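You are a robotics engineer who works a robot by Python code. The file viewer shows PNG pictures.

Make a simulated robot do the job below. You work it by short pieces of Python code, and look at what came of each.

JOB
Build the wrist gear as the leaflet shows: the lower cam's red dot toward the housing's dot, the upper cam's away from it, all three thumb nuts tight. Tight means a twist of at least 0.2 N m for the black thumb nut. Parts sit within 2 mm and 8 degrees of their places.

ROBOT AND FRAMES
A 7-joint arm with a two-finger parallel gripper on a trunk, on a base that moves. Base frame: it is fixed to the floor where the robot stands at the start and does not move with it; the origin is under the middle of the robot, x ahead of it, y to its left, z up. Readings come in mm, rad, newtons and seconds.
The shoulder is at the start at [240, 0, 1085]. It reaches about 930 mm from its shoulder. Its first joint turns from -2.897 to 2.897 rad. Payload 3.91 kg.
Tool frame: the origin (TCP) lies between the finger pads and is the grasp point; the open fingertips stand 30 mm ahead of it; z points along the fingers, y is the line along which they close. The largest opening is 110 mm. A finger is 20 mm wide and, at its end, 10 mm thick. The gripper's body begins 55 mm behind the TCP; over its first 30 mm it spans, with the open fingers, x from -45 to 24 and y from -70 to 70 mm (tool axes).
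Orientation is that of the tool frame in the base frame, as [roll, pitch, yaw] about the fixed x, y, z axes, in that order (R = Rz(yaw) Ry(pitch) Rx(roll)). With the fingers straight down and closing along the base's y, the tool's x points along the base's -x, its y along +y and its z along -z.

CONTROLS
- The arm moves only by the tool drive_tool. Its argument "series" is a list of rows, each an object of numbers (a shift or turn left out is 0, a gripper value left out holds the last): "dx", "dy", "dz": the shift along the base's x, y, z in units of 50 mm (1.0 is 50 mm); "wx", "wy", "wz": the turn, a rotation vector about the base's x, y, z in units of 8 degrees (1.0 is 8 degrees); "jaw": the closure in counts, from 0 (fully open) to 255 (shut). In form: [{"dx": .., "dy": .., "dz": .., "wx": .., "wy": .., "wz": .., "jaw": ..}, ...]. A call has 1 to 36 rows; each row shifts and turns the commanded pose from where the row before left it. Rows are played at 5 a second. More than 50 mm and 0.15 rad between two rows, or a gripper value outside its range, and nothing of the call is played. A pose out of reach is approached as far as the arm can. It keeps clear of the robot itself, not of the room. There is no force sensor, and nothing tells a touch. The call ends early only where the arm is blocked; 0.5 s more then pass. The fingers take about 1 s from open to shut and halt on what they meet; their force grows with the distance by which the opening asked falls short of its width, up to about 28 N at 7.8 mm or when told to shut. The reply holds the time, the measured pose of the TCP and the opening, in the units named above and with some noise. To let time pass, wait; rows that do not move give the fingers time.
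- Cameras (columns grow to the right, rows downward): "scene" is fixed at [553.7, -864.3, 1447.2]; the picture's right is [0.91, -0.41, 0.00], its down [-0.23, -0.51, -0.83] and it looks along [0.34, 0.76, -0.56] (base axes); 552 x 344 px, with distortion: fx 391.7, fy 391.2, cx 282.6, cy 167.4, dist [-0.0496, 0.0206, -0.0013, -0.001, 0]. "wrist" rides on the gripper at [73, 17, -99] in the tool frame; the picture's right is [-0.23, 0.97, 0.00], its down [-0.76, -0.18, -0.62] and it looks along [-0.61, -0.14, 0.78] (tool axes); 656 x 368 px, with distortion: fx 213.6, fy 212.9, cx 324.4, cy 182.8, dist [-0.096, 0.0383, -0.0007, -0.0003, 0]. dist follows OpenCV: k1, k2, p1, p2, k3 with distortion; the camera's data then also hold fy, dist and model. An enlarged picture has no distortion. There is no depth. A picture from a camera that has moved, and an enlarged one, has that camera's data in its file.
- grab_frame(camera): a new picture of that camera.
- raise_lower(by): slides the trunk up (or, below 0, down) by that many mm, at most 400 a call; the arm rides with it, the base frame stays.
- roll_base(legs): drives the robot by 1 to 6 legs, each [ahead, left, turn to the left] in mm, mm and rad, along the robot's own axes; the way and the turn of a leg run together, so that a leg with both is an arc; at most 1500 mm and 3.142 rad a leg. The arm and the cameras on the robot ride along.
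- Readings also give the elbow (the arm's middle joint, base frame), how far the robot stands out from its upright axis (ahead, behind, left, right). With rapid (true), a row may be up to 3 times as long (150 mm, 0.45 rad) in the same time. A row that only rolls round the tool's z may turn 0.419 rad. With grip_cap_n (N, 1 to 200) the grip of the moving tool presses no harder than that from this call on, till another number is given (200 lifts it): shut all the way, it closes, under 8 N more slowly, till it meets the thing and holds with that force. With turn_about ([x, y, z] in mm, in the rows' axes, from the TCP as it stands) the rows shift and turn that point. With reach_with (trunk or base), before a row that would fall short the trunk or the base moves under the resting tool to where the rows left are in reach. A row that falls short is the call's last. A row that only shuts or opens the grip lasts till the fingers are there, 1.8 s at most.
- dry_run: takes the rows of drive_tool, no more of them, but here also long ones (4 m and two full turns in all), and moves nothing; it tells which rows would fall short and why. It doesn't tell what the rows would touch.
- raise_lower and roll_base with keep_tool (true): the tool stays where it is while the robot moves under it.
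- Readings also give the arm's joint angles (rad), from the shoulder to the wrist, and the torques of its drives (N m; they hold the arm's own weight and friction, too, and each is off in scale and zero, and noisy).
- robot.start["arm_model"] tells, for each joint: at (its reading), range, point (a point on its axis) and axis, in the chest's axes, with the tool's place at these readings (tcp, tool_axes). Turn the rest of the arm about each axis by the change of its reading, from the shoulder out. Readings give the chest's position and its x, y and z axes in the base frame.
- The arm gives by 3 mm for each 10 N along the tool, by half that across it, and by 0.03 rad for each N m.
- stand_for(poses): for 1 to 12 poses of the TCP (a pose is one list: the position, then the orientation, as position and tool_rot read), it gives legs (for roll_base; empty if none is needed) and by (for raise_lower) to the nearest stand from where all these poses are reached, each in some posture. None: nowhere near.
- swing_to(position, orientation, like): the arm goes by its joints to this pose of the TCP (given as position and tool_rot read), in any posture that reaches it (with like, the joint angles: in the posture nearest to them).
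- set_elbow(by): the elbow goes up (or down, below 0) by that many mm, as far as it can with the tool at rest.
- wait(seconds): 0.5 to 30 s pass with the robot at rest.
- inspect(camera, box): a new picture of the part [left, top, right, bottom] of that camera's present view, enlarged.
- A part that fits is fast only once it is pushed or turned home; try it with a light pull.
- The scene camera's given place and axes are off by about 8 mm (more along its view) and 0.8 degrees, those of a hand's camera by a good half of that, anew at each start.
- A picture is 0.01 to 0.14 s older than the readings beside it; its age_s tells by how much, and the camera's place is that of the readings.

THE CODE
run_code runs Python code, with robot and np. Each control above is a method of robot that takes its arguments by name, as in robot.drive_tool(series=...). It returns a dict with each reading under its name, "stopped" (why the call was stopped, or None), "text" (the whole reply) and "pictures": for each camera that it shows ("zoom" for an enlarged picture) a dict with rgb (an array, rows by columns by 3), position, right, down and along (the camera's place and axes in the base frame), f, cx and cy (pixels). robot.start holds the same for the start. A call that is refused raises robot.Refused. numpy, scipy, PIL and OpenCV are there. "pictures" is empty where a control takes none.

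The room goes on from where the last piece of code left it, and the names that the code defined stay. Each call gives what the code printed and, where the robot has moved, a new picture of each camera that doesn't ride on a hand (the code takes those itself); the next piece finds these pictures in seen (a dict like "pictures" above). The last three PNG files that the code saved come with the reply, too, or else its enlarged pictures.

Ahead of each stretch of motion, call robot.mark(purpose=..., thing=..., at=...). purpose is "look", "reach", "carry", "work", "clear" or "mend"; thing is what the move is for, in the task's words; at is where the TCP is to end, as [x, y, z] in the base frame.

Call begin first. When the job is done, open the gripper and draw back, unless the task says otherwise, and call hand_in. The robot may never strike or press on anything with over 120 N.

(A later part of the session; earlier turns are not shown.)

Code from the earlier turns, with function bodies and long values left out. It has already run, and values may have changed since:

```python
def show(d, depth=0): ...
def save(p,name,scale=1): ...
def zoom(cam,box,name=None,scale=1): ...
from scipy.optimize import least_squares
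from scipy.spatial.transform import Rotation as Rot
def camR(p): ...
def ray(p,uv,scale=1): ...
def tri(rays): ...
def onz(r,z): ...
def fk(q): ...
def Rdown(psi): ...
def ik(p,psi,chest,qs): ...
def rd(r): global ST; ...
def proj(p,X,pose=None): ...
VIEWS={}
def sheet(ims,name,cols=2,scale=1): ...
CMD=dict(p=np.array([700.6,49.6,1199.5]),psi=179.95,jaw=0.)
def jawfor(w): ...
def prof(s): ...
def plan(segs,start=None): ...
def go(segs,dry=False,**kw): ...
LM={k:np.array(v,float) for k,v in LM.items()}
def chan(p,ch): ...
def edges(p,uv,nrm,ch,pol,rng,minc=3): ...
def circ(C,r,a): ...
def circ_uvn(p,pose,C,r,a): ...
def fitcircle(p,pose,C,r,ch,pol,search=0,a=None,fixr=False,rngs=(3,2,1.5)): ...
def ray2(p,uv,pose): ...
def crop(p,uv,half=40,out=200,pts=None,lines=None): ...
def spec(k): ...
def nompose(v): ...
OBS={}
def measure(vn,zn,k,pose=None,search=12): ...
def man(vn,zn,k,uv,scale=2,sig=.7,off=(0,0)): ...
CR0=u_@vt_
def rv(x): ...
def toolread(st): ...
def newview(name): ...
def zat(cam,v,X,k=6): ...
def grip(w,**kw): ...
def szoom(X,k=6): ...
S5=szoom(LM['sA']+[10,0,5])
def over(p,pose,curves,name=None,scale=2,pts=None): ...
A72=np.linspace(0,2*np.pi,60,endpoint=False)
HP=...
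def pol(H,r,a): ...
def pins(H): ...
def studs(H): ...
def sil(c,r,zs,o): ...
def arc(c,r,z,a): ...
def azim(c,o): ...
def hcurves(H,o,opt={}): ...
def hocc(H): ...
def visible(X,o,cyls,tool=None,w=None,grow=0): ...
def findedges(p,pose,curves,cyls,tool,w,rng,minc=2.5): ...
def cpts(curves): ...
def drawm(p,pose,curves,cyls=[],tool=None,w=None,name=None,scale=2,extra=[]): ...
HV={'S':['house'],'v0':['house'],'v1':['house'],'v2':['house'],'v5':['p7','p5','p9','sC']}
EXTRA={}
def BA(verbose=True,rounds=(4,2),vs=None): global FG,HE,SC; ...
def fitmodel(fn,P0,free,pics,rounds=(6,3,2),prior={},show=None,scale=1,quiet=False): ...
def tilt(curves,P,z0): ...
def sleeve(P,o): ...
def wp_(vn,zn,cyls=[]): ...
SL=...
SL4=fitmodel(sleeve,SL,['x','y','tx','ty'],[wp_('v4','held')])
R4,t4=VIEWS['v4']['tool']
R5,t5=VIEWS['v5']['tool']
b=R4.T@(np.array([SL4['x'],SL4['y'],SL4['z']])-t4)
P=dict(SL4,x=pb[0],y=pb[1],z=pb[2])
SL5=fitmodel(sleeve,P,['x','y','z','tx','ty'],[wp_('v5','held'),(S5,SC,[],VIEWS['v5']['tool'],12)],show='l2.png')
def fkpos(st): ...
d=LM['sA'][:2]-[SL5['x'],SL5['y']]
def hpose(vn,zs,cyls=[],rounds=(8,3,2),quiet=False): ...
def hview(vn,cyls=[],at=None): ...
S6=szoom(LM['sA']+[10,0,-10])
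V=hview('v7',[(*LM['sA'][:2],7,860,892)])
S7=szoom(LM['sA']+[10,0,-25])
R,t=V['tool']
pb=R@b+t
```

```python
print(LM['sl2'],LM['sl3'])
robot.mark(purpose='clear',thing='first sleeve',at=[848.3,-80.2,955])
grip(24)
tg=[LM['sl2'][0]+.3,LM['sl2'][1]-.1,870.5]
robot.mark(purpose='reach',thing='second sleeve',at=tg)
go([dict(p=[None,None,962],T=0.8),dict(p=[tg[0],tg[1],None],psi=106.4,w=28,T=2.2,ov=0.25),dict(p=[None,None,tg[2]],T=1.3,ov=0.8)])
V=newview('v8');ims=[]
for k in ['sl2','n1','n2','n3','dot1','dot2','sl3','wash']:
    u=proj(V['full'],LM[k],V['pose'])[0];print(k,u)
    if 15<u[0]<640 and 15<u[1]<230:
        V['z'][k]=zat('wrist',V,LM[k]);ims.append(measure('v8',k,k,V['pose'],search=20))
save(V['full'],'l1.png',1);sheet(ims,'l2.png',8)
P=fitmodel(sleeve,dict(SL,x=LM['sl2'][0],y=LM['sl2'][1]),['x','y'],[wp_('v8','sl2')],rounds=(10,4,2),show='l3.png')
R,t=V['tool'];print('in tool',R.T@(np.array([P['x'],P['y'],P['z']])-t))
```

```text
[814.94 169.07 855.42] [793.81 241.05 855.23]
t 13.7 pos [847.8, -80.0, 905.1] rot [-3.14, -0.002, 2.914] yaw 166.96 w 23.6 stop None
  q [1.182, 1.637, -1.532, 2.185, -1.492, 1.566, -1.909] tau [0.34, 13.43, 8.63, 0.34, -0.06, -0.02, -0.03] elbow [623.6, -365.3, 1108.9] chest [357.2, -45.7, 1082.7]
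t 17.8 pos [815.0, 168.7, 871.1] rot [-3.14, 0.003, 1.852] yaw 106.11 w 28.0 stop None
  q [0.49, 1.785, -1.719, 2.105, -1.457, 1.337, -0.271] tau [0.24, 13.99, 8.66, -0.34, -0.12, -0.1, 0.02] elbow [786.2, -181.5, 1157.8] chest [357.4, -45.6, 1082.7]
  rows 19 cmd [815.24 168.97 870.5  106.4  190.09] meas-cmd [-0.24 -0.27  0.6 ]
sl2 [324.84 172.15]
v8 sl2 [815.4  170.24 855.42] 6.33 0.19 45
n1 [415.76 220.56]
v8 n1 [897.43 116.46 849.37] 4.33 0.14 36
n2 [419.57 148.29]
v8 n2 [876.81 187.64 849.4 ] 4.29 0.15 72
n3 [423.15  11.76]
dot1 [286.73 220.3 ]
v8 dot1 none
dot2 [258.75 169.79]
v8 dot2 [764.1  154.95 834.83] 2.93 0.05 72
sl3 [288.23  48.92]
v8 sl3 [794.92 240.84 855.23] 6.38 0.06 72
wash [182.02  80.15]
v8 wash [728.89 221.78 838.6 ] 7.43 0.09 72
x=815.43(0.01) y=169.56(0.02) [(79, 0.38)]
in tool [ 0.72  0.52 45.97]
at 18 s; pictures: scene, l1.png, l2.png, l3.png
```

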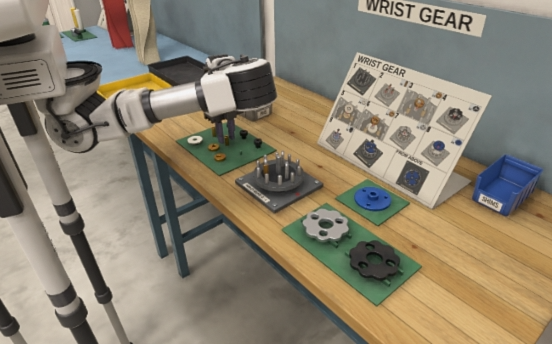

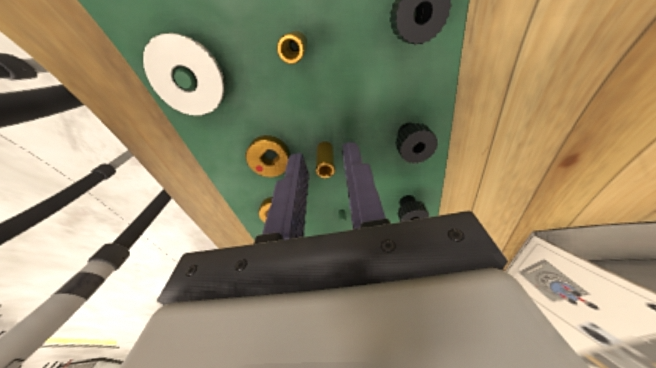

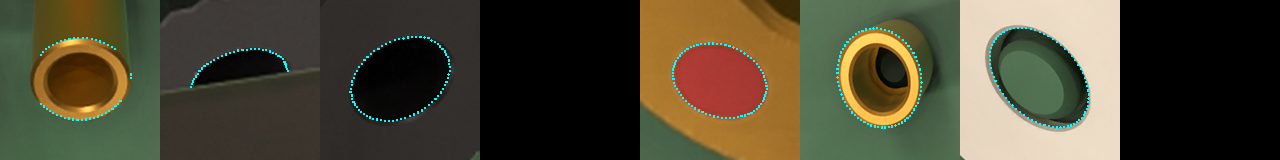

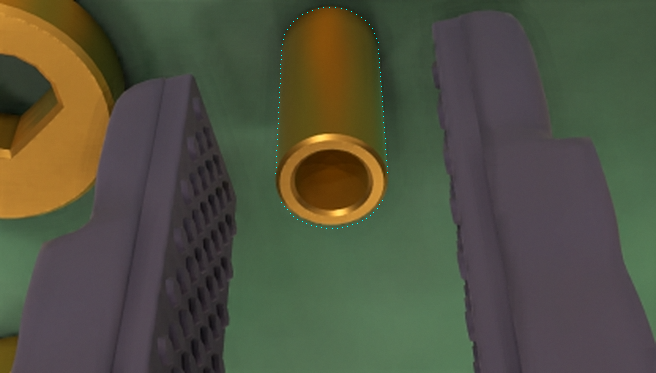

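```python
OBS.pop(('v8','n1'));OBS.pop(('v8','wash'));OBS.pop(('v8','sl2'))
grip(0)
def heldsleeve(vn,stud):
    s=LM[stud];V=hview(vn,[(*s[:2],7.5,910,948)]);S=szoom(s+[0,0,0]);V['S']=S
    R,t=V['tool'];pb=R@np.array([0.4,0.2,46])+t
    P=fitmodel(sleeve,dict(SL,x=pb[0],y=pb[1],z=pb[2]),['x','y','z','tx','ty'],[wp_(vn,'held'),(S,SC,hocc(HP)[10:14],V['tool'],12)],rounds=(8,3,2),show='l2.png')
    print('in tool',R.T@(np.array([P['x'],P['y'],P['z']])-t),'to go',s-[P['x'],P['y'],P['z']]);return P
if 9<ST['width']<14:
    robot.mark(purpose='carry',thing='second sleeve',at=[889.1,-120,905])
    go([dict(p=[None,None,972],T=1.0),dict(p=[889.1,-120.0,None],T=2.0,ov=0.7),dict(p=[None,None,958.5],T=0.6,ov=0.3)])
    P=heldsleeve('v9','sB')
```

```text
t 18.6 pos [815.0, 168.7, 871.1] rot [-3.14, 0.003, 1.852] yaw 106.11 w 11.6 stop None
  q [0.49, 1.785, -1.719, 2.105, -1.457, 1.337, -0.271] tau [0.29, 13.94, 8.57, -0.31, -0.01, -0.01, -0.02] elbow [786.2, -181.5, 1157.8] chest [357.3, -45.7, 1082.7]
t 21.9 pos [889.0, -119.3, 959.2] rot [-3.14, 0.003, 1.852] yaw 106.11 w 11.6 stop None
  q [1.194, 1.789, -1.496, 2.009, -1.342, 1.546, -1.033] tau [0.6, 14.07, 8.81, -1.02, -0.11, -0.12, -0.07] elbow [619.0, -359.0, 1165.9] chest [357.3, -45.7, 1082.7]
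  rows 14 cmd [ 889.1 -120.   958.5  106.4  255. ] meas-cmd [-0.1  0.7  0.7]
v9 tool [ 888.81 -119.29  958.87] -cmd [-0.29  0.71  0.37] yaw 106.13 tilt [-0.51 -1.83] n 336 mad 0.27 sd [0.05 0.05 0.08 0.58 0.56 0.28]
x=888.92(0.03) y=-119.46(0.04) z=912.89(0.05) tx=-0.66(2.16) ty=6.90(1.70) [(43, 0.15), (52, 0.15)]
in tool [-0.12  0.11 45.98] to go [ 0.54  0.63 -4.26]
at 22 s; pictures: scene, l2.png
```

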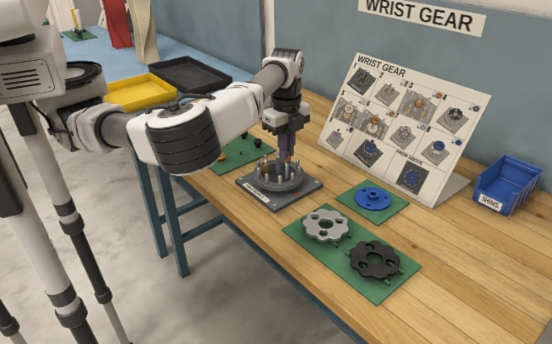

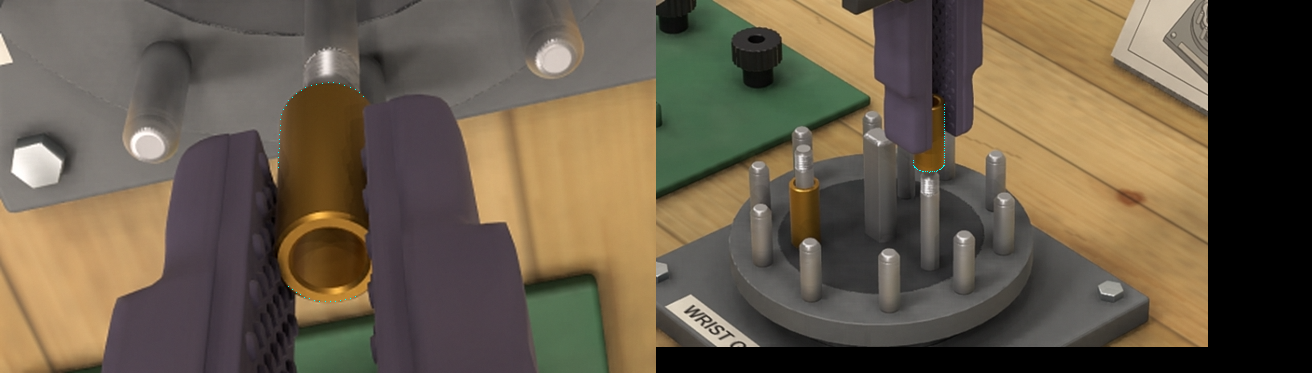

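```python
def seatsleeve(P,stud,vn):
    d=LM[stud][:2]-[P['x'],P['y']];dz=860.4-P['z']-1.0
    go([dict(d=[d[0],d[1],0],T=0.4),dict(d=[0,0,-12],T=0.8,ov=0.3),dict(d=[0,0,dz+12],T=1.3,ov=0.35)])
    V=hview(vn,[(*LM[stud][:2],7,860,892)]);S=szoom(LM[stud]+[0,0,-25]);R,t=V['tool'];pb=R@np.array([0,0,46])+t
    return fitmodel(sleeve,dict(SL,x=pb[0],y=pb[1],z=pb[2]),['x','y','z'],[wp_(vn,'held'),(S,SC,hocc(HP)[:10],V['tool'],12)],show='l2.png')
P=seatsleeve(P,'sB','v10')
```

```text
t 24.0 pos [888.8, -119.6, 906.2] rot [3.141, 0.001, 1.854] yaw 106.23 w 11.6 stop None
  q [1.183, 1.73, -1.595, 2.03, -1.44, 1.48, -1.016] tau [0.02, 13.7, 8.17, -0.14, -0.15, -0.19, -0.01] elbow [622.0, -363.2, 1140.1] chest [357.3, -45.7, 1082.7]
  rows 10 cmd [ 889.64 -119.37  905.01  106.4   255.  ] meas-cmd [-0.84 -0.23  1.19]
v10 tool [ 889.41 -118.42  906.73] -cmd [-0.24  0.94  1.72] yaw 106.16 tilt [-0.5  -1.85] n 226 mad 0.31 sd [0.02 0.02 0.06 0.55 0.48 0.25]
x=889.51(0.03) y=-118.49(0.04) z=860.88(0.06) [(16, 0.13), (51, 0.14)]
at 24 s; pictures: scene, l2.png
```

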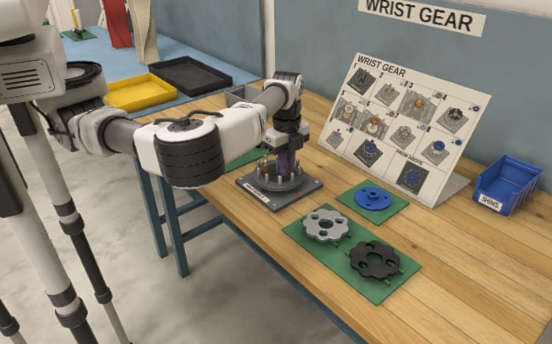

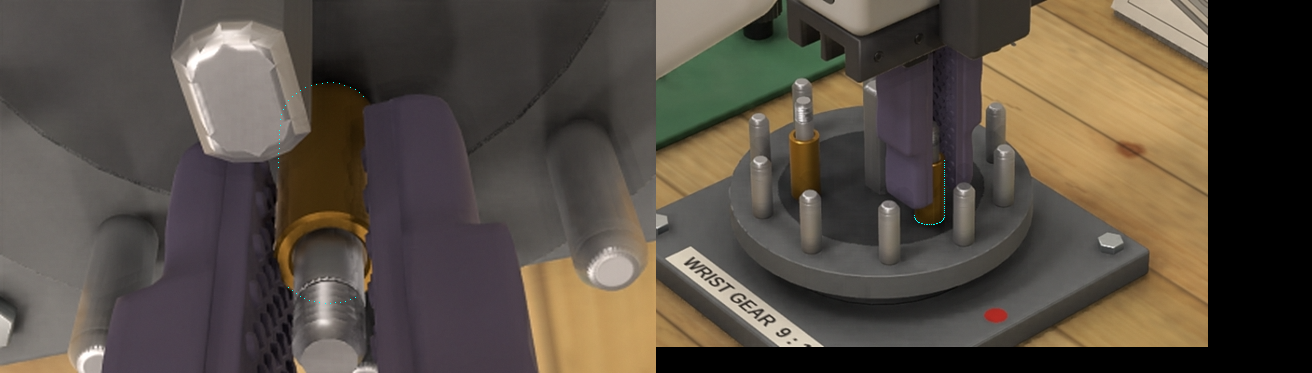

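```python
robot.mark(purpose='clear',thing='second sleeve',at=[889.6,-119.4,955])
grip(24)
tg=[LM['sl3'][0]+.3,LM['sl3'][1]-.3,870.5]
robot.mark(purpose='reach',thing='third sleeve',at=tg)
go([dict(p=[None,None,962],T=0.8),dict(p=[tg[0],tg[1],None],psi=46.6,w=28,T=2.7,ov=0.25),dict(p=[None,None,tg[2]],T=1.3,ov=0.8)])
V=newview('v11');ims=[]
for k in ['sl3','n1','n2','n3','dot1','dot2','wash']:
    u=proj(V['full'],LM[k],V['pose'])[0];print(k,u)
    if 15<u[0]<640 and 15<u[1]<215:
        V['z'][k]=zat('wrist',V,LM[k]);ims.append(measure('v11',k,k,V['pose'],search=20))
save(V['full'],'l1.png',1);sheet(ims,'l2.png',8)
P=fitmodel(sleeve,dict(SL,x=LM['sl3'][0],y=LM['sl3'][1]),['x','y'],[wp_('v11','sl3')],rounds=(10,4,2),show='l3.png')
R,t=V['tool'];print('in tool',R.T@(np.array([P['x'],P['y'],P['z']])-t))
```

```text
t 24.8 pos [889.4, -118.4, 906.1] rot [3.141, 0.001, 1.854] yaw 106.23 w 23.4 stop None
  q [1.183, 1.728, -1.599, 2.032, -1.443, 1.478, -1.014] tau [0.29, 14.35, 8.92, -0.26, -0.02, -0.02, -0.02] elbow [622.0, -363.2, 1140.1] chest [357.3, -45.7, 1082.7]
t 29.2 pos [793.2, 241.2, 870.2] rot [3.137, 0.002, 0.812] yaw 46.52 w 28.2 stop None
  q [0.272, 1.834, -1.761, 2.021, -1.41, 1.293, 0.887] tau [0.49, 15.08, 8.66, -0.4, -0.04, -0.03, -0.04] elbow [802.4, -107.9, 1169.4] chest [356.7, -46.0, 1084.3]
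  rows 19 cmd [794.11 240.75 870.5   46.6  190.09] meas-cmd [-0.91  0.45 -0.3 ]
sl3 [324.84 172.42]
v11 sl3 [795.36 241.06 855.23] 6.39 0.24 56
n1 [560.47 144.89]
v11 n1 [898.96 116.72 849.37] 4.3 0.18 72
n2 [473.49 112.94]
v11 n2 [877.93 188.06 849.4 ] 4.32 0.14 72
n3 [360.69  71.27]
v11 n3 [856.88 259.17 849.44] 4.64 0.13 72
dot1 [435.13 230.27]
dot2 [382.03 220.53]
wash [303.03 219.85]
x=795.10(0.02) y=240.95(0.02) [(95, 0.44)]
in tool [ 1.02  0.69 45.68]
at 29 s; pictures: scene, l1.png, l2.png, l3.png
```

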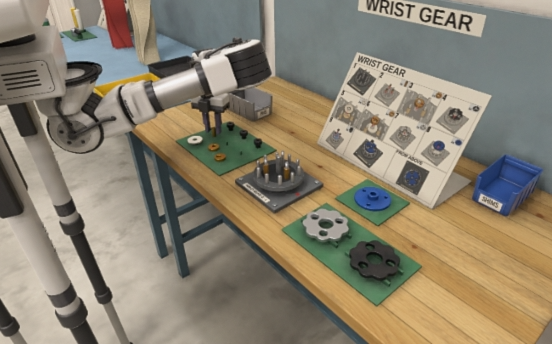

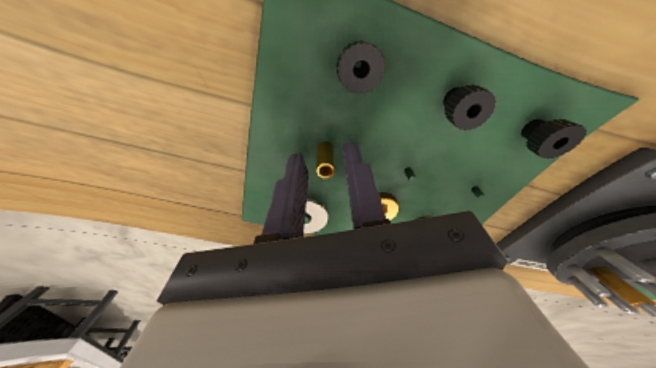

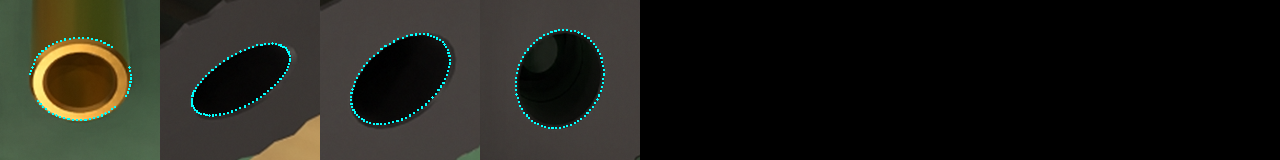

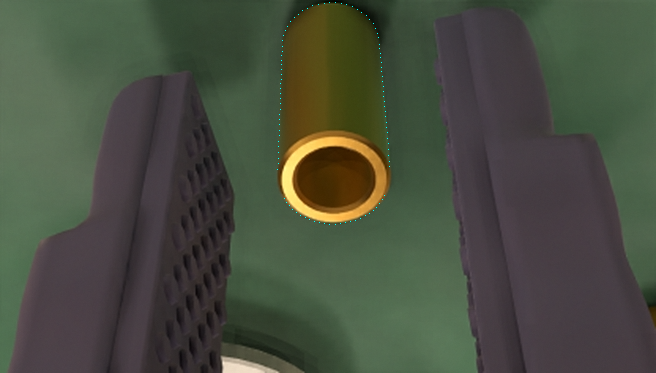

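```python
OBS.pop(('v11','sl3'));OBS.pop(('v11','n3'))
grip(0);print(LM['sC'])
if 9<ST['width']<14:
    tg=[LM['sC'][0]+.2,LM['sC'][1]-.7,958.5]
    robot.mark(purpose='carry',thing='third sleeve',at=tg[:2]+[905])
    go([dict(p=[None,None,972],T=1.0),dict(p=[tg[0],tg[1],None],T=2.2,ov=0.7),dict(p=[None,None,tg[2]],T=0.6,ov=0.3)])
    P=heldsleeve('v12','sC')
```

```text
t 30.2 pos [793.2, 241.2, 870.1] rot [3.137, 0.002, 0.812] yaw 46.52 w 12.0 stop None
  q [0.272, 1.834, -1.761, 2.021, -1.41, 1.293, 0.887] tau [0.23, 14.6, 8.63, -0.74, -0.06, -0.01, -0.02] elbow [802.4, -107.9, 1169.4] chest [356.7, -46.0, 1084.3]
[902.84 -63.48 908.63]
t 33.6 pos [902.8, -63.0, 958.5] rot [3.14, -0.002, 0.812] yaw 46.52 w 12.0 stop None
  q [1.051, 1.78, -1.496, 1.986, -1.351, 1.553, 0.127] tau [-0.09, 14.39, 8.86, -1.21, -0.07, -0.08, 0.01] elbow [662.5, -335.2, 1160.4] chest [356.4, -46.7, 1084.7]
  rows 15 cmd [903.04 -64.18 958.5   46.6  255.  ] meas-cmd [-0.24  1.18  0.  ]
v12 tool [901.9  -63.41 959.3 ] -cmd [-1.14  0.76  0.8 ] yaw 46.52 tilt [2.08 1.83] n 400 mad 0.26 sd [0.07 0.06 0.07 0.67 0.72 0.35]
x=902.37(0.04) y=-62.89(0.03) z=912.77(0.08) tx=-0.44(1.82) ty=-4.27(2.07) [(48, 0.11), (18, 0.22)]
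in tool [ 0.58 -0.03 46.53] to go [ 0.47 -0.59 -4.14]
at 34 s; pictures: scene, l2.png
```

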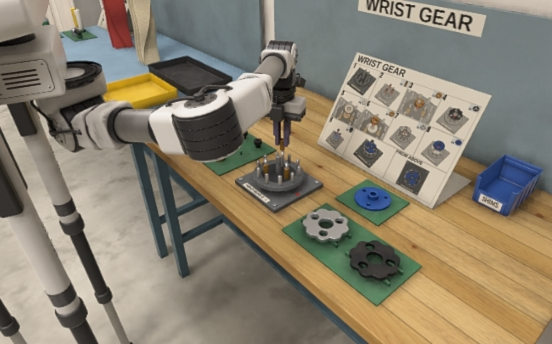

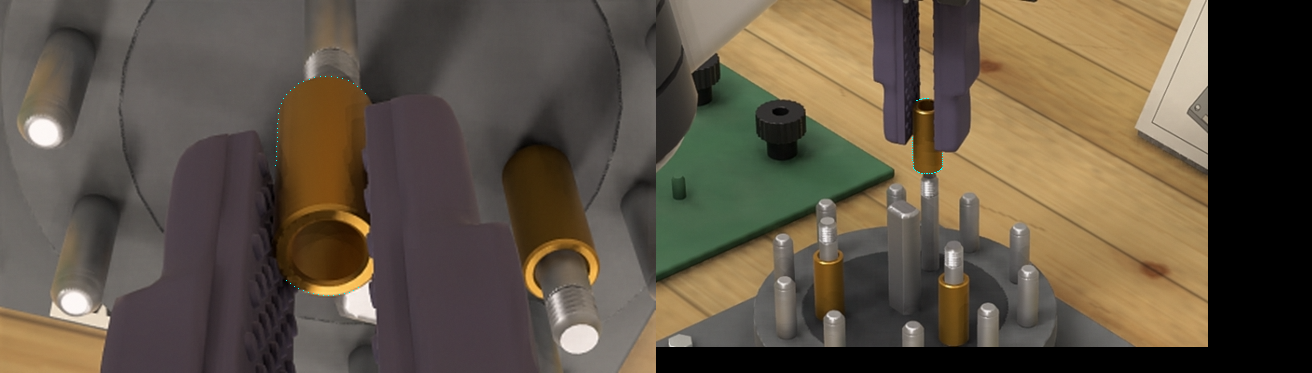

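```python
P=seatsleeve(P,'sC','v13')
def slc(*ks): return [(*LM[k][:2],6.8,860,892) for k in ks]
HV['v9']=['a','b','c'];EXTRA['v9']=slc('sA')+[(*LM['sB'][:2],7.5,910,948)]
HV['v12']=['a','b','c'];EXTRA['v12']=slc('sA','sB')+[(*LM['sC'][:2],7.5,910,948)]
HV['v6']=['a','b','c'];EXTRA['v6']=[(*LM['sA'][:2],7,896,928)]
BA(verbose=False,rounds=(3,2))
def report():
    print('he',HE[1],Rot.from_matrix(CR0.T@HE[0]).as_rotvec()*1e3,'fing',FG)
    for v,V in VIEWS.items():
        if 'tool' in V and 'cmd' in V['st']:print(v,V['tool'][1],'-cmd',V['tool'][1]-V['st']['cmd'][:3],'tilt',V['tool'][0][:2,2]*1e3)
    e=np.array([proj(p,LM[k],VIEWS[vn]['pose'])[0]-uv for (vn,k),(p,uv,s) in OBS.items()]);print('rms',np.sqrt((e**2).mean()),[(k,q.round(1).tolist()) for k,q in zip(OBS,e) if np.abs(q).max()>1.5])
    print({k:round(float(v),2) for k,v in HP.items()})
report()
```

```text
t 35.8 pos [902.1, -64.5, 907.2] rot [3.14, -0.002, 0.812] yaw 46.52 w 12.0 stop None
  q [1.045, 1.721, -1.593, 2.007, -1.445, 1.485, 0.14] tau [0.32, 13.75, 8.07, 0.06, -0.2, -0.17, 0.01] elbow [663.0, -335.1, 1138.4] chest [356.3, -46.7, 1084.7]
  rows 10 cmd [903.51 -64.76 905.13  46.6  255.  ] meas-cmd [-1.41  0.26  2.07]
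v13 tool [902.38 -63.87 907.35] -cmd [-1.13  0.89  2.22] yaw 46.53 tilt [2.84 1.15] n 263 mad 0.24 sd [0.03 0.03 0.04 0.6  0.71 0.35]
x=902.93(0.04) y=-63.38(0.03) z=860.89(0.07) [(34, 0.12), (25, 0.09)]
he [  82.47   18.64 -101.19] [-3.75  1.47  3.56] fing [-0.01  0.65 -0.05]
v2 [843.37  96.75 924.62] -cmd [-0.13 -0.25 -0.38] tilt [-4.26  0.33]
v3 [836.7   97.41 870.49] -cmd [-0.1   0.11 -0.01] tilt [-2.98 -0.53]
v4 [836.71  97.41 870.33] -cmd [-0.09  0.11 -0.17] tilt [-3.02 -0.55]
v5 [849.99 -79.45 961.78] -cmd [0.39 0.05 0.78] tilt [-3.26 -0.73]
v6 [848.7  -79.53 941.49] -cmd [0.4  0.39 0.49] tilt [-3.15 -0.84]
v7 [848.35 -79.8  906.52] -cmd [0.06 0.42 2.32] tilt [-2.54 -1.17]
v8 [815.15 169.74 871.63] -cmd [-0.08  0.77  1.13] tilt [-0.24 -3.26]
v9 [ 889.23 -119.14  958.46] -cmd [ 0.13  0.86 -0.04] tilt [-1.23 -2.28]
v10 [ 889.41 -118.42  906.73] -cmd [-0.24  0.94  1.72] tilt [-0.5  -1.85]
v11 [793.74 241.11 870.36] -cmd [-0.37  0.36 -0.14] tilt [ 2.52 -4.67]
v12 [902.58 -63.22 958.96] -cmd [-0.46  0.95  0.46] tilt [3.39 0.29]
v13 [902.38 -63.87 907.35] -cmd [-1.13  0.89  2.22] tilt [2.84 1.15]
rms 0.6057520948473651 [(('v2', 'p6'), [-3.5, -0.5]), (('v2', 'p9'), [-2.3, 1.2]), (('v2', 'sA'), [-2.6, -0.5]), (('v5', 'p8'), [1.1, 2.3]), (('v5', 'p5'), [0.5, 1.7]), (('v5', 'p4'), [0.7, 2.8]), (('v5', 'p3'), [0.2, 2.0])]
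{'cx': 880.62, 'cy': -87.55, 'th': -73.62, 'zf': 859.24, 'R': 54.91, 'rp': 4.48, 'zp': 887.35, 'Rs': 32.95, 'rs': 3.97, 'zs': 907.75, 'ths': 0.01, 'Ri': 45.44, 'Ro': 66.77, 'zb': 831.74, 'Rd': 75.99, 'rd': 4.99, 'rt': 2.99}
at 36 s; pictures: scene, l2.png
```

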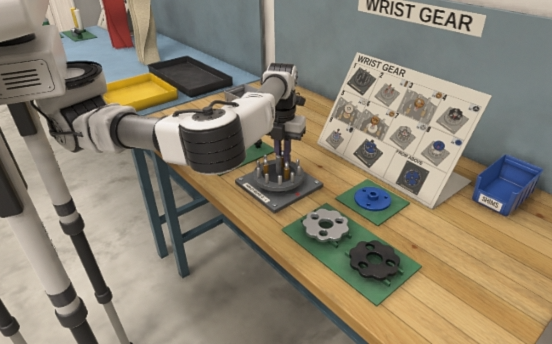

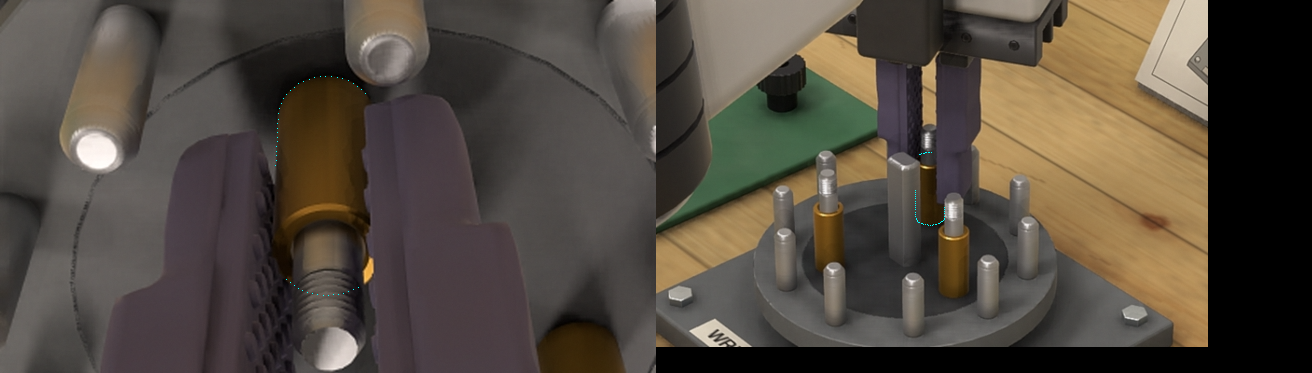

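```python
def line(A,B,n,N):
    A=np.array(A,float);B=np.array(B,float);T=(B-A)/np.linalg.norm(B-A);return A+np.linspace(0,1,n)[:,None]*(B-A),np.tile(T,(n,1)),np.tile(N,(n,1))
def dd(c,a,hr,hw,z,ch,po):
    u=np.array([np.cos(a),np.sin(a),0]);v=np.array([-u[1],u[0],0]);c3=np.r_[c,z];l=np.sqrt(max(hr*hr-hw*hw,1))*.8;b=np.arcsin(min(hw/hr,.99))*.8
    return [line(c3+s*hw*v-l*u,c3+s*hw*v+l*u,12,s*v)+(ch,po) for s in(1,-1)]+[arc(c,hr,z,a+k+np.linspace(-b,b,10))+(ch,po) for k in(0,np.pi)]
def cam(P,o):
    h=np.array([P['x'],P['y']]);a=np.radians(P['a']);u=np.array([np.cos(a),np.sin(a)]);c=h+P['e']*u;z=P['z'];az=azim(c,o);zt=z+P['h']
    C=[arc(h+P['dd']*u,2.95,zt,np.linspace(0,2*np.pi,41)[:-1])+('RG',-1),
       arc(c,P['r']-P['c'],zt,az+np.linspace(-1.2,1.2,30))+('R',-1),
       arc(c,P['r']-.3,zt-.3,az+np.pi+np.linspace(-1.3,1.3,30))+('RB',-1),
       arc(c,P['r'],z+.5,az+np.linspace(-1.3,1.3,30))+('RB',-1)]+dd(h,a,P['hr'],P['hw'],zt,'R',1)
    return tilt(C,P,z)
c1=dict(x=769.3,y=96,a=-8,e=3,r=16,c=.7,z=824.4,h=10,dd=13.2,hr=8,hw=6,tx=0,ty=0)
print(LM['dot1'],LM['dot2'])
pics1=[wp_('S','small'),wp_('v2','dot1'),wp_('v3','dot1'),wp_('v1','cams')]
C1=fitmodel(cam,c1,['x','y','a','e','r','c','z','h','dd','hr','hw'],pics1,rounds=(12,8,4,2),show='l1.png')
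```

```text
[782.26  94.63 833.96] [763.7  154.17 833.73]
x=769.30(0.02) y=99.29(0.01) a=-19.89(0.06) e=3.03(0.02) r=17.02(0.01) c=0.85(0.02) z=824.21(0.09) h=9.60(0.10) dd=13.80(0.02) hr=8.16(0.02) hw=6.16(0.01) [(128, 0.23), (148, 0.22), (122, 0.27), (141, 0.31)]
at 36 s; pictures: l1.png
```

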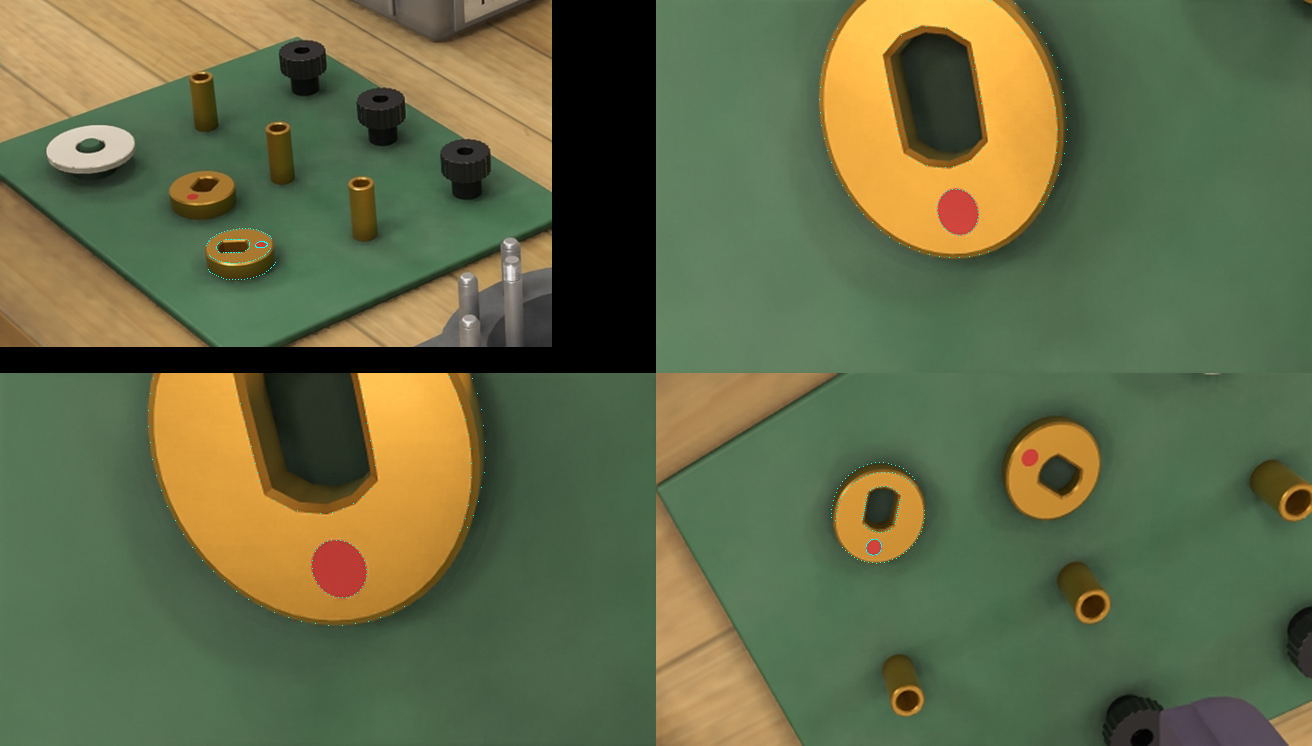

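```python
C2=fitmodel(cam,dict(C1,x=773.3,y=164,a=-134),['x','y','a','z'],[wp_('S','small'),wp_('v8','dot2'),wp_('v1','cams'),wp_('v1','wash')],rounds=(12,8,4,2),show='l1.png')
def shaft(P,o):
    c=np.array([P['x'],P['y']]);a=np.radians(P['a']);u=np.array([np.cos(a),np.sin(a),0]);v=np.array([-u[1],u[0],0]);l=np.sqrt(P['hr']**2-P['hw']**2)
    C=dd(c,a,P['hr']-P['c'],P['hw']-P['c'],P['zt'],'L',0)
    for su in(1,-1):
        for sv in(1,-1):
            q=np.r_[c,0]+su*l*u+sv*P['hw']*v;d=o-q
            if d@(sv*v)>0 or d@(su*u*l+sv*v*P['hw'])>0: C.append(line(q+[0,0,864],q+[0,0,P['zt']-3],20,su*u+sv*v)+('L',0))
    return C
for vn in['v9','v10','v13']:print(vn,list(VIEWS[vn]['z']))
hpose('v10',['a','b','c'],slc('sA','sB'))
sh=dict(x=HP['cx'],y=HP['cy'],a=HP['th'],hr=7,hw=5,c=1.5,zt=910.5)
SH=fitmodel(shaft,sh,['x','y','a','hr','hw','c','zt'],[wp_('S','house'),wp_('v10','held'),wp_('v9','a'),wp_('v1','house')],rounds=(5,3,2),show='l2.png')
```

```text
x=772.94(0.01) y=164.42(0.02) a=-131.87(0.11) z=824.05(0.02) [(130, 0.2), (122, 0.36), (129, 0.35), (133, 0.32)]
v9 ['a', 'b', 'c', 'held']
v10 ['a', 'b', 'c', 'held']
v13 ['a', 'b', 'c', 'held']
v10 tool [ 889.77 -118.31  906.31] -cmd [0.12 1.06 1.3 ] yaw 106.16 tilt [-0.47 -2.04] n 218 mad 0.27 sd [0.02 0.02 0.06 0.54 0.49 0.25]
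Traceback (most recent call last):
  File "code32", line 14, in <module>
    SH=fitmodel(shaft,sh,['x','y','a','hr','hw','c','zt'],[wp_('S','house'),wp_('v10','held'),wp_('v9','a'),wp_('v1','house')],rounds=(5,3,2),show='l2.png')
  File "code22", line 14, in fitmodel
    s=least_squares(res,x,x_scale=1.,diff_step=None,method='lm');x=s.x;P.update(zip(free,x))
  File "code22", line 10, in res
    out.append(((proj(p,cpts(fn(Q,pose[1]))[i],pose)-E)*N).sum(1) if len(i) else np.zeros(0))
                        ~~~~~~~~~~~~~~~~~~~^^^
IndexError: index 84 is out of bounds for axis 0 with size 84
at 36 s; pictures: l1.png
```

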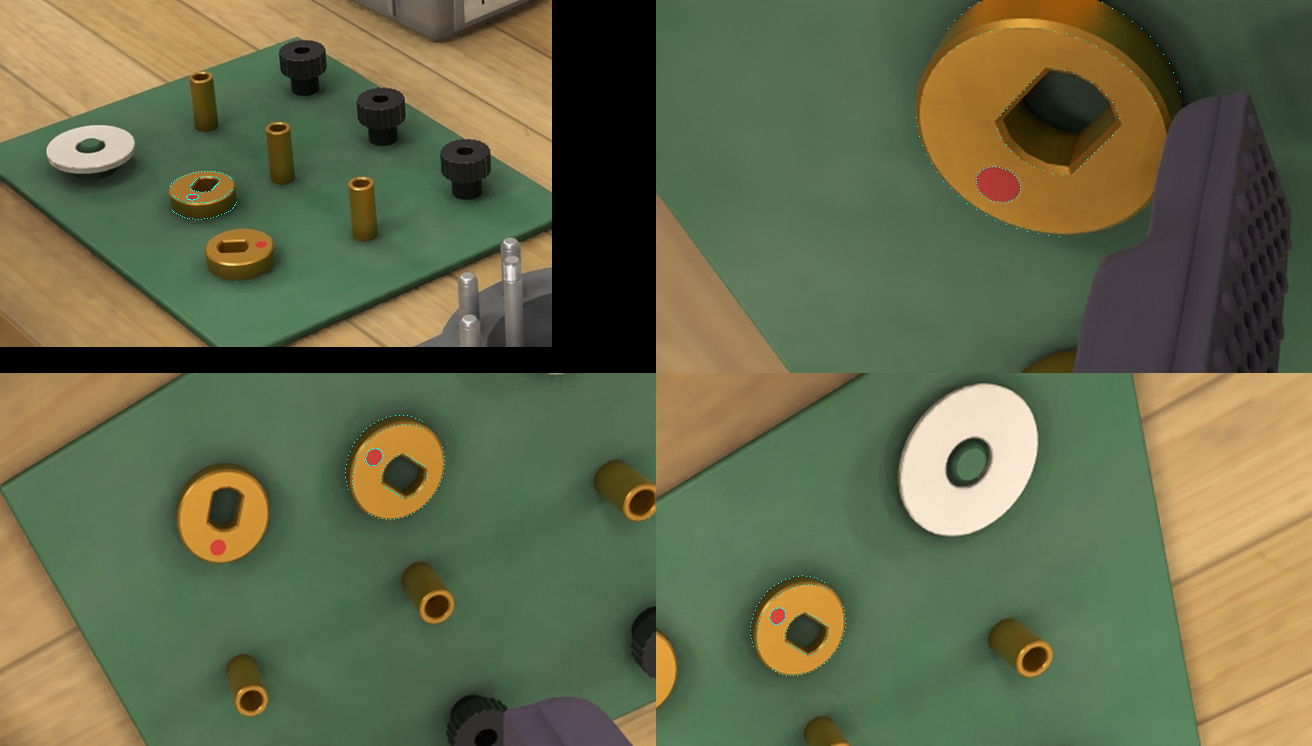

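```python
def shaft(P,o):
    c=np.array([P['x'],P['y']]);a=np.radians(P['a']);u=np.array([np.cos(a),np.sin(a),0]);v=np.array([-u[1],u[0],0]);l=np.sqrt(P['hr']**2-P['hw']**2)
    C=dd(c,a,P['hr']-P['c'],P['hw']-P['c'],P['zt'],'L',0)
    a0=np.radians(-73.6);u0=np.array([np.cos(a0),np.sin(a0),0]);v0=np.array([-u0[1],u0[0],0]);d=o-[880.6,-87.5,0]
    for su in(1,-1):
        for sv in(1,-1):
            q=np.r_[c,0]+su*l*u+sv*P['hw']*v
            if d@(sv*v0)>5 or d@(su*u0+sv*v0)>10: C.append(line(q+[0,0,864],q+[0,0,P['zt']-3],20,su*u+sv*v)+('L',0))
    return C
SH=fitmodel(shaft,sh,['x','y','a','hr','hw','c','zt'],[wp_('S','house'),wp_('v10','held'),wp_('v9','a'),wp_('v1','house')],rounds=(5,3,2),show='l2.png')
```

```text
x=880.56(0.01) y=-87.56(0.03) a=-74.21(0.24) hr=7.07(0.02) hw=4.96(0.02) c=1.28(0.02) zt=910.67(0.05) [(95, 0.27), (53, 0.37), (84, 0.51)]
at 36 s; pictures: l2.png
```

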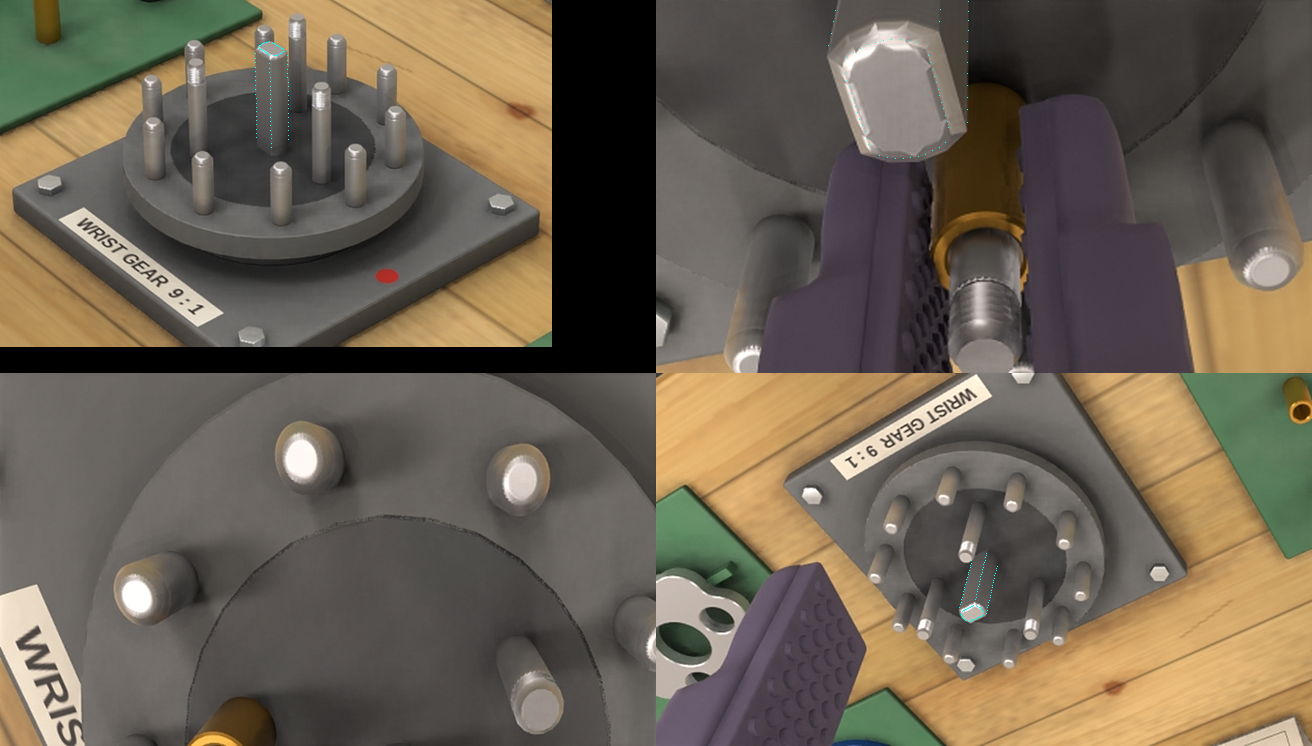

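```python
def prof2(t,T):
    """smooth ramps of up to 0.8 s, steady between"""
    a=min(.8,T/2);t=np.clip(t,0,T);v=1/(T-a)
    f=lambda s:v*(s/2-.8*a/(2*np.pi)*np.sin(np.pi*s/a))
    return np.where(t<a,f(t),np.where(t>T-a,1-f(T-t),v*(t-a/2)))
def plan(segs,start=None):
    c=dict(start or CMD);cur=np.r_[c['p'],c['psi'],c['jaw']];x0=cur.copy();items=[];tend=0
    for s in segs:
        n=cur.copy()
        if 'p' in s:
            for i,a in enumerate(s['p']):
                if a is not None:n[i]=a
        if 'd' in s:n[:3]+=s['d']
        if 'psi' in s:n[3]=s['psi']
        if 'w' in s:n[4]=jawfor(s['w'])
        D=n-cur
        T=s.get('T') or max(max(np.linalg.norm(D[:3])/s.get('v',210),abs(D[3])/41.)+.8,1.0)
        t0=max(0,tend-s.get('ov',0));items.append((t0,T,D));tend=max(tend,t0+T);cur=n
    N=int(np.ceil(tend/0.2-1e-6))
    while True:
        ts=np.linspace(0,tend,N+1)
        X=x0+sum(prof2(ts-t0,T)[:,None]*D for t0,T,D in items)
        d=np.diff(X,axis=0)
        if np.linalg.norm(d[:,:3],axis=1).max()<=49.5 and np.abs(d[:,3]).max()<=8.5:break
        N+=1
    rows=[dict(dx=a[0]/50,dy=a[1]/50,dz=a[2]/50,wz=a[3]/8,jaw=float(np.clip(x[4],0,255))) for a,x in zip(d,X[1:])]
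    return [{k:round(float(v),5) for k,v in r.items()} for r in rows],X
def U(a): return np.array([np.cos(np.radians(a)),np.sin(np.radians(a))])
c=np.array([C1['x'],C1['y']])+U(C1['a'])*(3+1.5);tg=[c[0]+.1,c[1]-.2,855.8]
segs=[dict(p=[None,None,962],T=0.8),dict(p=tg[:2]+[None],psi=C1['a']+180.1,w=46,ov=0.2),dict(p=[None,None,tg[2]],T=1.6,ov=1.1)]
rows,X=plan(segs);print(X.round(1))
```

```text
[[903.5 -64.8 905.1  46.6 255. ]
 [903.5 -64.8 911.7  46.6 255. ]
 [903.5 -64.8 932.2  46.6 255. ]
 [903.5 -64.8 953.8  46.6 255. ]
 [902.4 -63.4 961.7  47.6 254.1]
 [899.5 -59.8 962.   50.1 251.7]
 [894.  -52.9 962.   54.9 247.2]
 [886.3 -43.3 962.   61.6 240.9]
 [877.4 -32.1 962.   69.4 233.6]
 [868.3 -20.7 962.   77.4 226.1]
 [859.2  -9.3 962.   85.4 218.6]
 [850.    2.1 962.   93.4 211.1]
 [840.9  13.5 962.  101.4 203.6]
 [831.8  24.9 962.  109.3 196.1]
 [822.7  36.3 962.  117.3 188.6]
 [813.5  47.7 962.  125.3 181.1]
 [804.4  59.1 961.4 133.3 173.6]
 [795.3  70.5 957.1 141.3 166.2]
 [786.9  81.  946.7 148.6 159.3]
 [780.1  89.4 928.9 154.5 153.7]
 [775.9  94.7 906.3 158.2 150.2]
 [774.1  97.  884.4 159.8 148.7]
 [773.6  97.6 868.1 160.2 148.4]
 [773.6  97.6 859.4 160.2 148.4]
 [773.6  97.6 855.8 160.2 148.4]]
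at 36 s; pictures: none, as the robot has not moved
```

```python
robot.mark(purpose='clear',thing='third sleeve',at=[903.5,-64.8,955])
grip(24)
robot.mark(purpose='reach',thing='lower cam',at=tg)
go(segs)
def campic(vn,C):
    V=newview(vn);c=np.array([C['x'],C['y']])+U(C['a'])*3
    V['z']['held']=zat('wrist',V,[*c,C['z']+7],5)
    P=fitmodel(cam,C,['x','y','a','z'],[wp_(vn,'held')],rounds=(10,4,2),show='l1.png',scale=2)
    R,t=V['tool'];print('hole in tool',R.T@(np.array([P['x'],P['y'],P['z']])-t),'centre',R.T@(np.r_[np.array([P['x'],P['y']])+3*U(P['a']),P['z']]-t),'angle',P['a']-np.degrees(np.arctan2(R[1,0],R[0,0])))
    return V,P
V,P=campic('v14',C1)
```

```text
t 36.6 pos [903.2, -65.0, 904.8] rot [3.138, -0.002, 0.812] yaw 46.52 w 23.8 stop None
  q [1.047, 1.721, -1.595, 2.007, -1.449, 1.484, 0.141] tau [0.14, 14.62, 9.0, -0.2, -0.04, -0.03, -0.01] elbow [664.9, -336.2, 1136.7] chest [356.4, -46.7, 1084.7]
t 41.6 pos [773.3, 98.9, 865.0] rot [3.13, -0.001, 2.792] yaw 159.97 w 45.1 stop None
  q [0.744, 1.588, -1.625, 2.335, -1.599, 1.51, -1.203] tau [0.0, 9.43, 1.08, 0.12, -0.51, -0.06, -0.09] elbow [744.3, -261.9, 1088.8] chest [356.0, -46.0, 1084.0]
  rows 24 cmd [773.63  97.55 855.8  160.21 148.36] meas-cmd [-0.33  1.35  9.2 ]
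x=769.22(9.81) y=98.89(2.30) a=-19.91(9.99) z=824.25(9.94) [(1, 0.0)]
hole in tool [ 4.31 -1.04 34.61] centre [ 1.31 -1.03 34.61] angle -179.87625424984498
at 42 s; pictures: scene, l1.png
```

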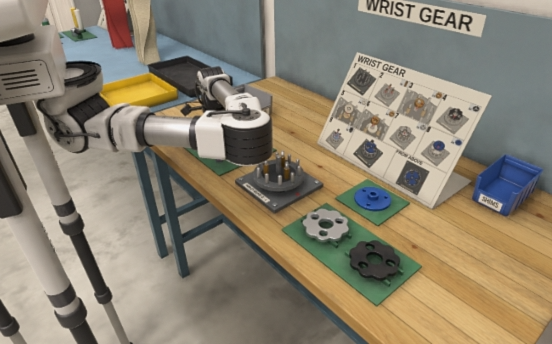

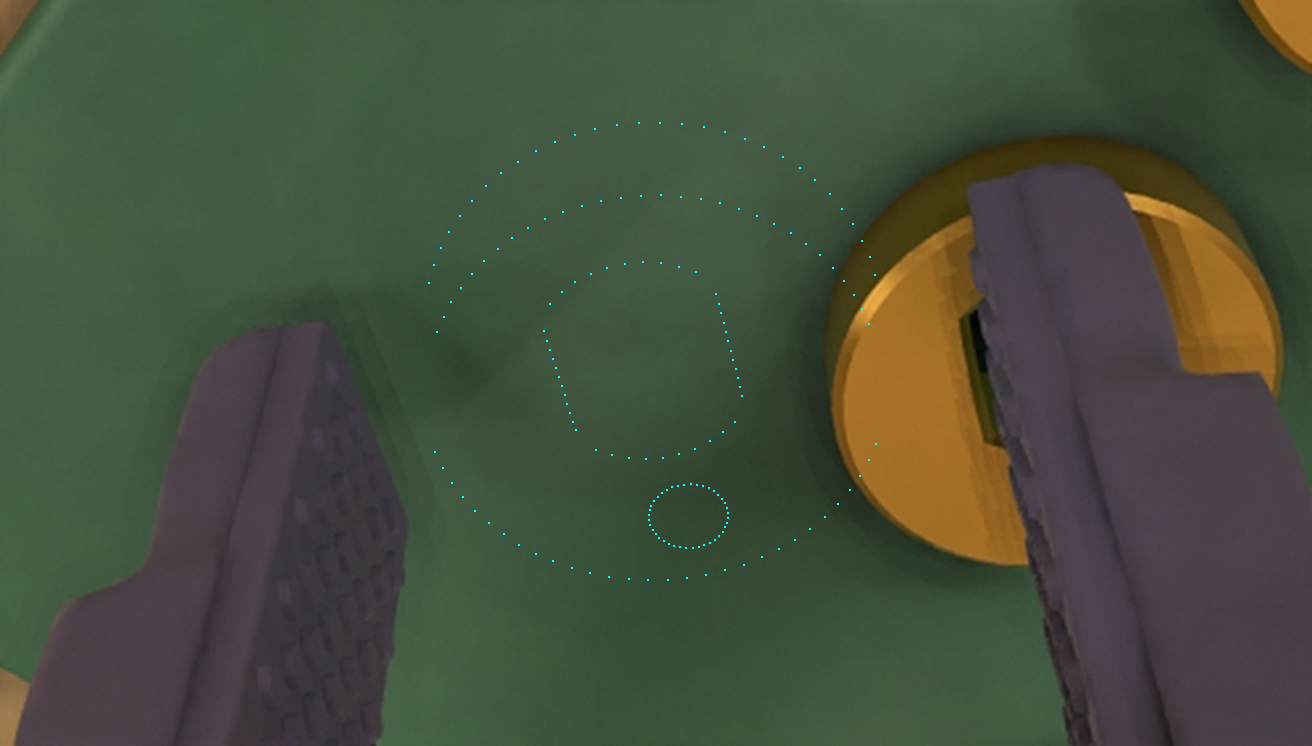

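```python
R,t=toolread(V['st']);V['tool']=(R,t);V['pose']=(R@HE[0],t+R@HE[1])
cur=[circ(LM[k],3,A72[::3]) for k in ['n1','n2','n3','dot1','dot2','wash']]
over(V['full'],V['pose'],cur,'l1.png')
im=[]
for vn in ['v8','v9','v10','v11','v12','v13']:
    f=VIEWS[vn]['full'];im.append(over(f,VIEWS[vn]['pose'],[circ([772.15,98.26,834],17,A72)],scale=1))
sheet(im,'l2.png',2)
```

```text
at 42 s; pictures: l1.png, l2.png
```

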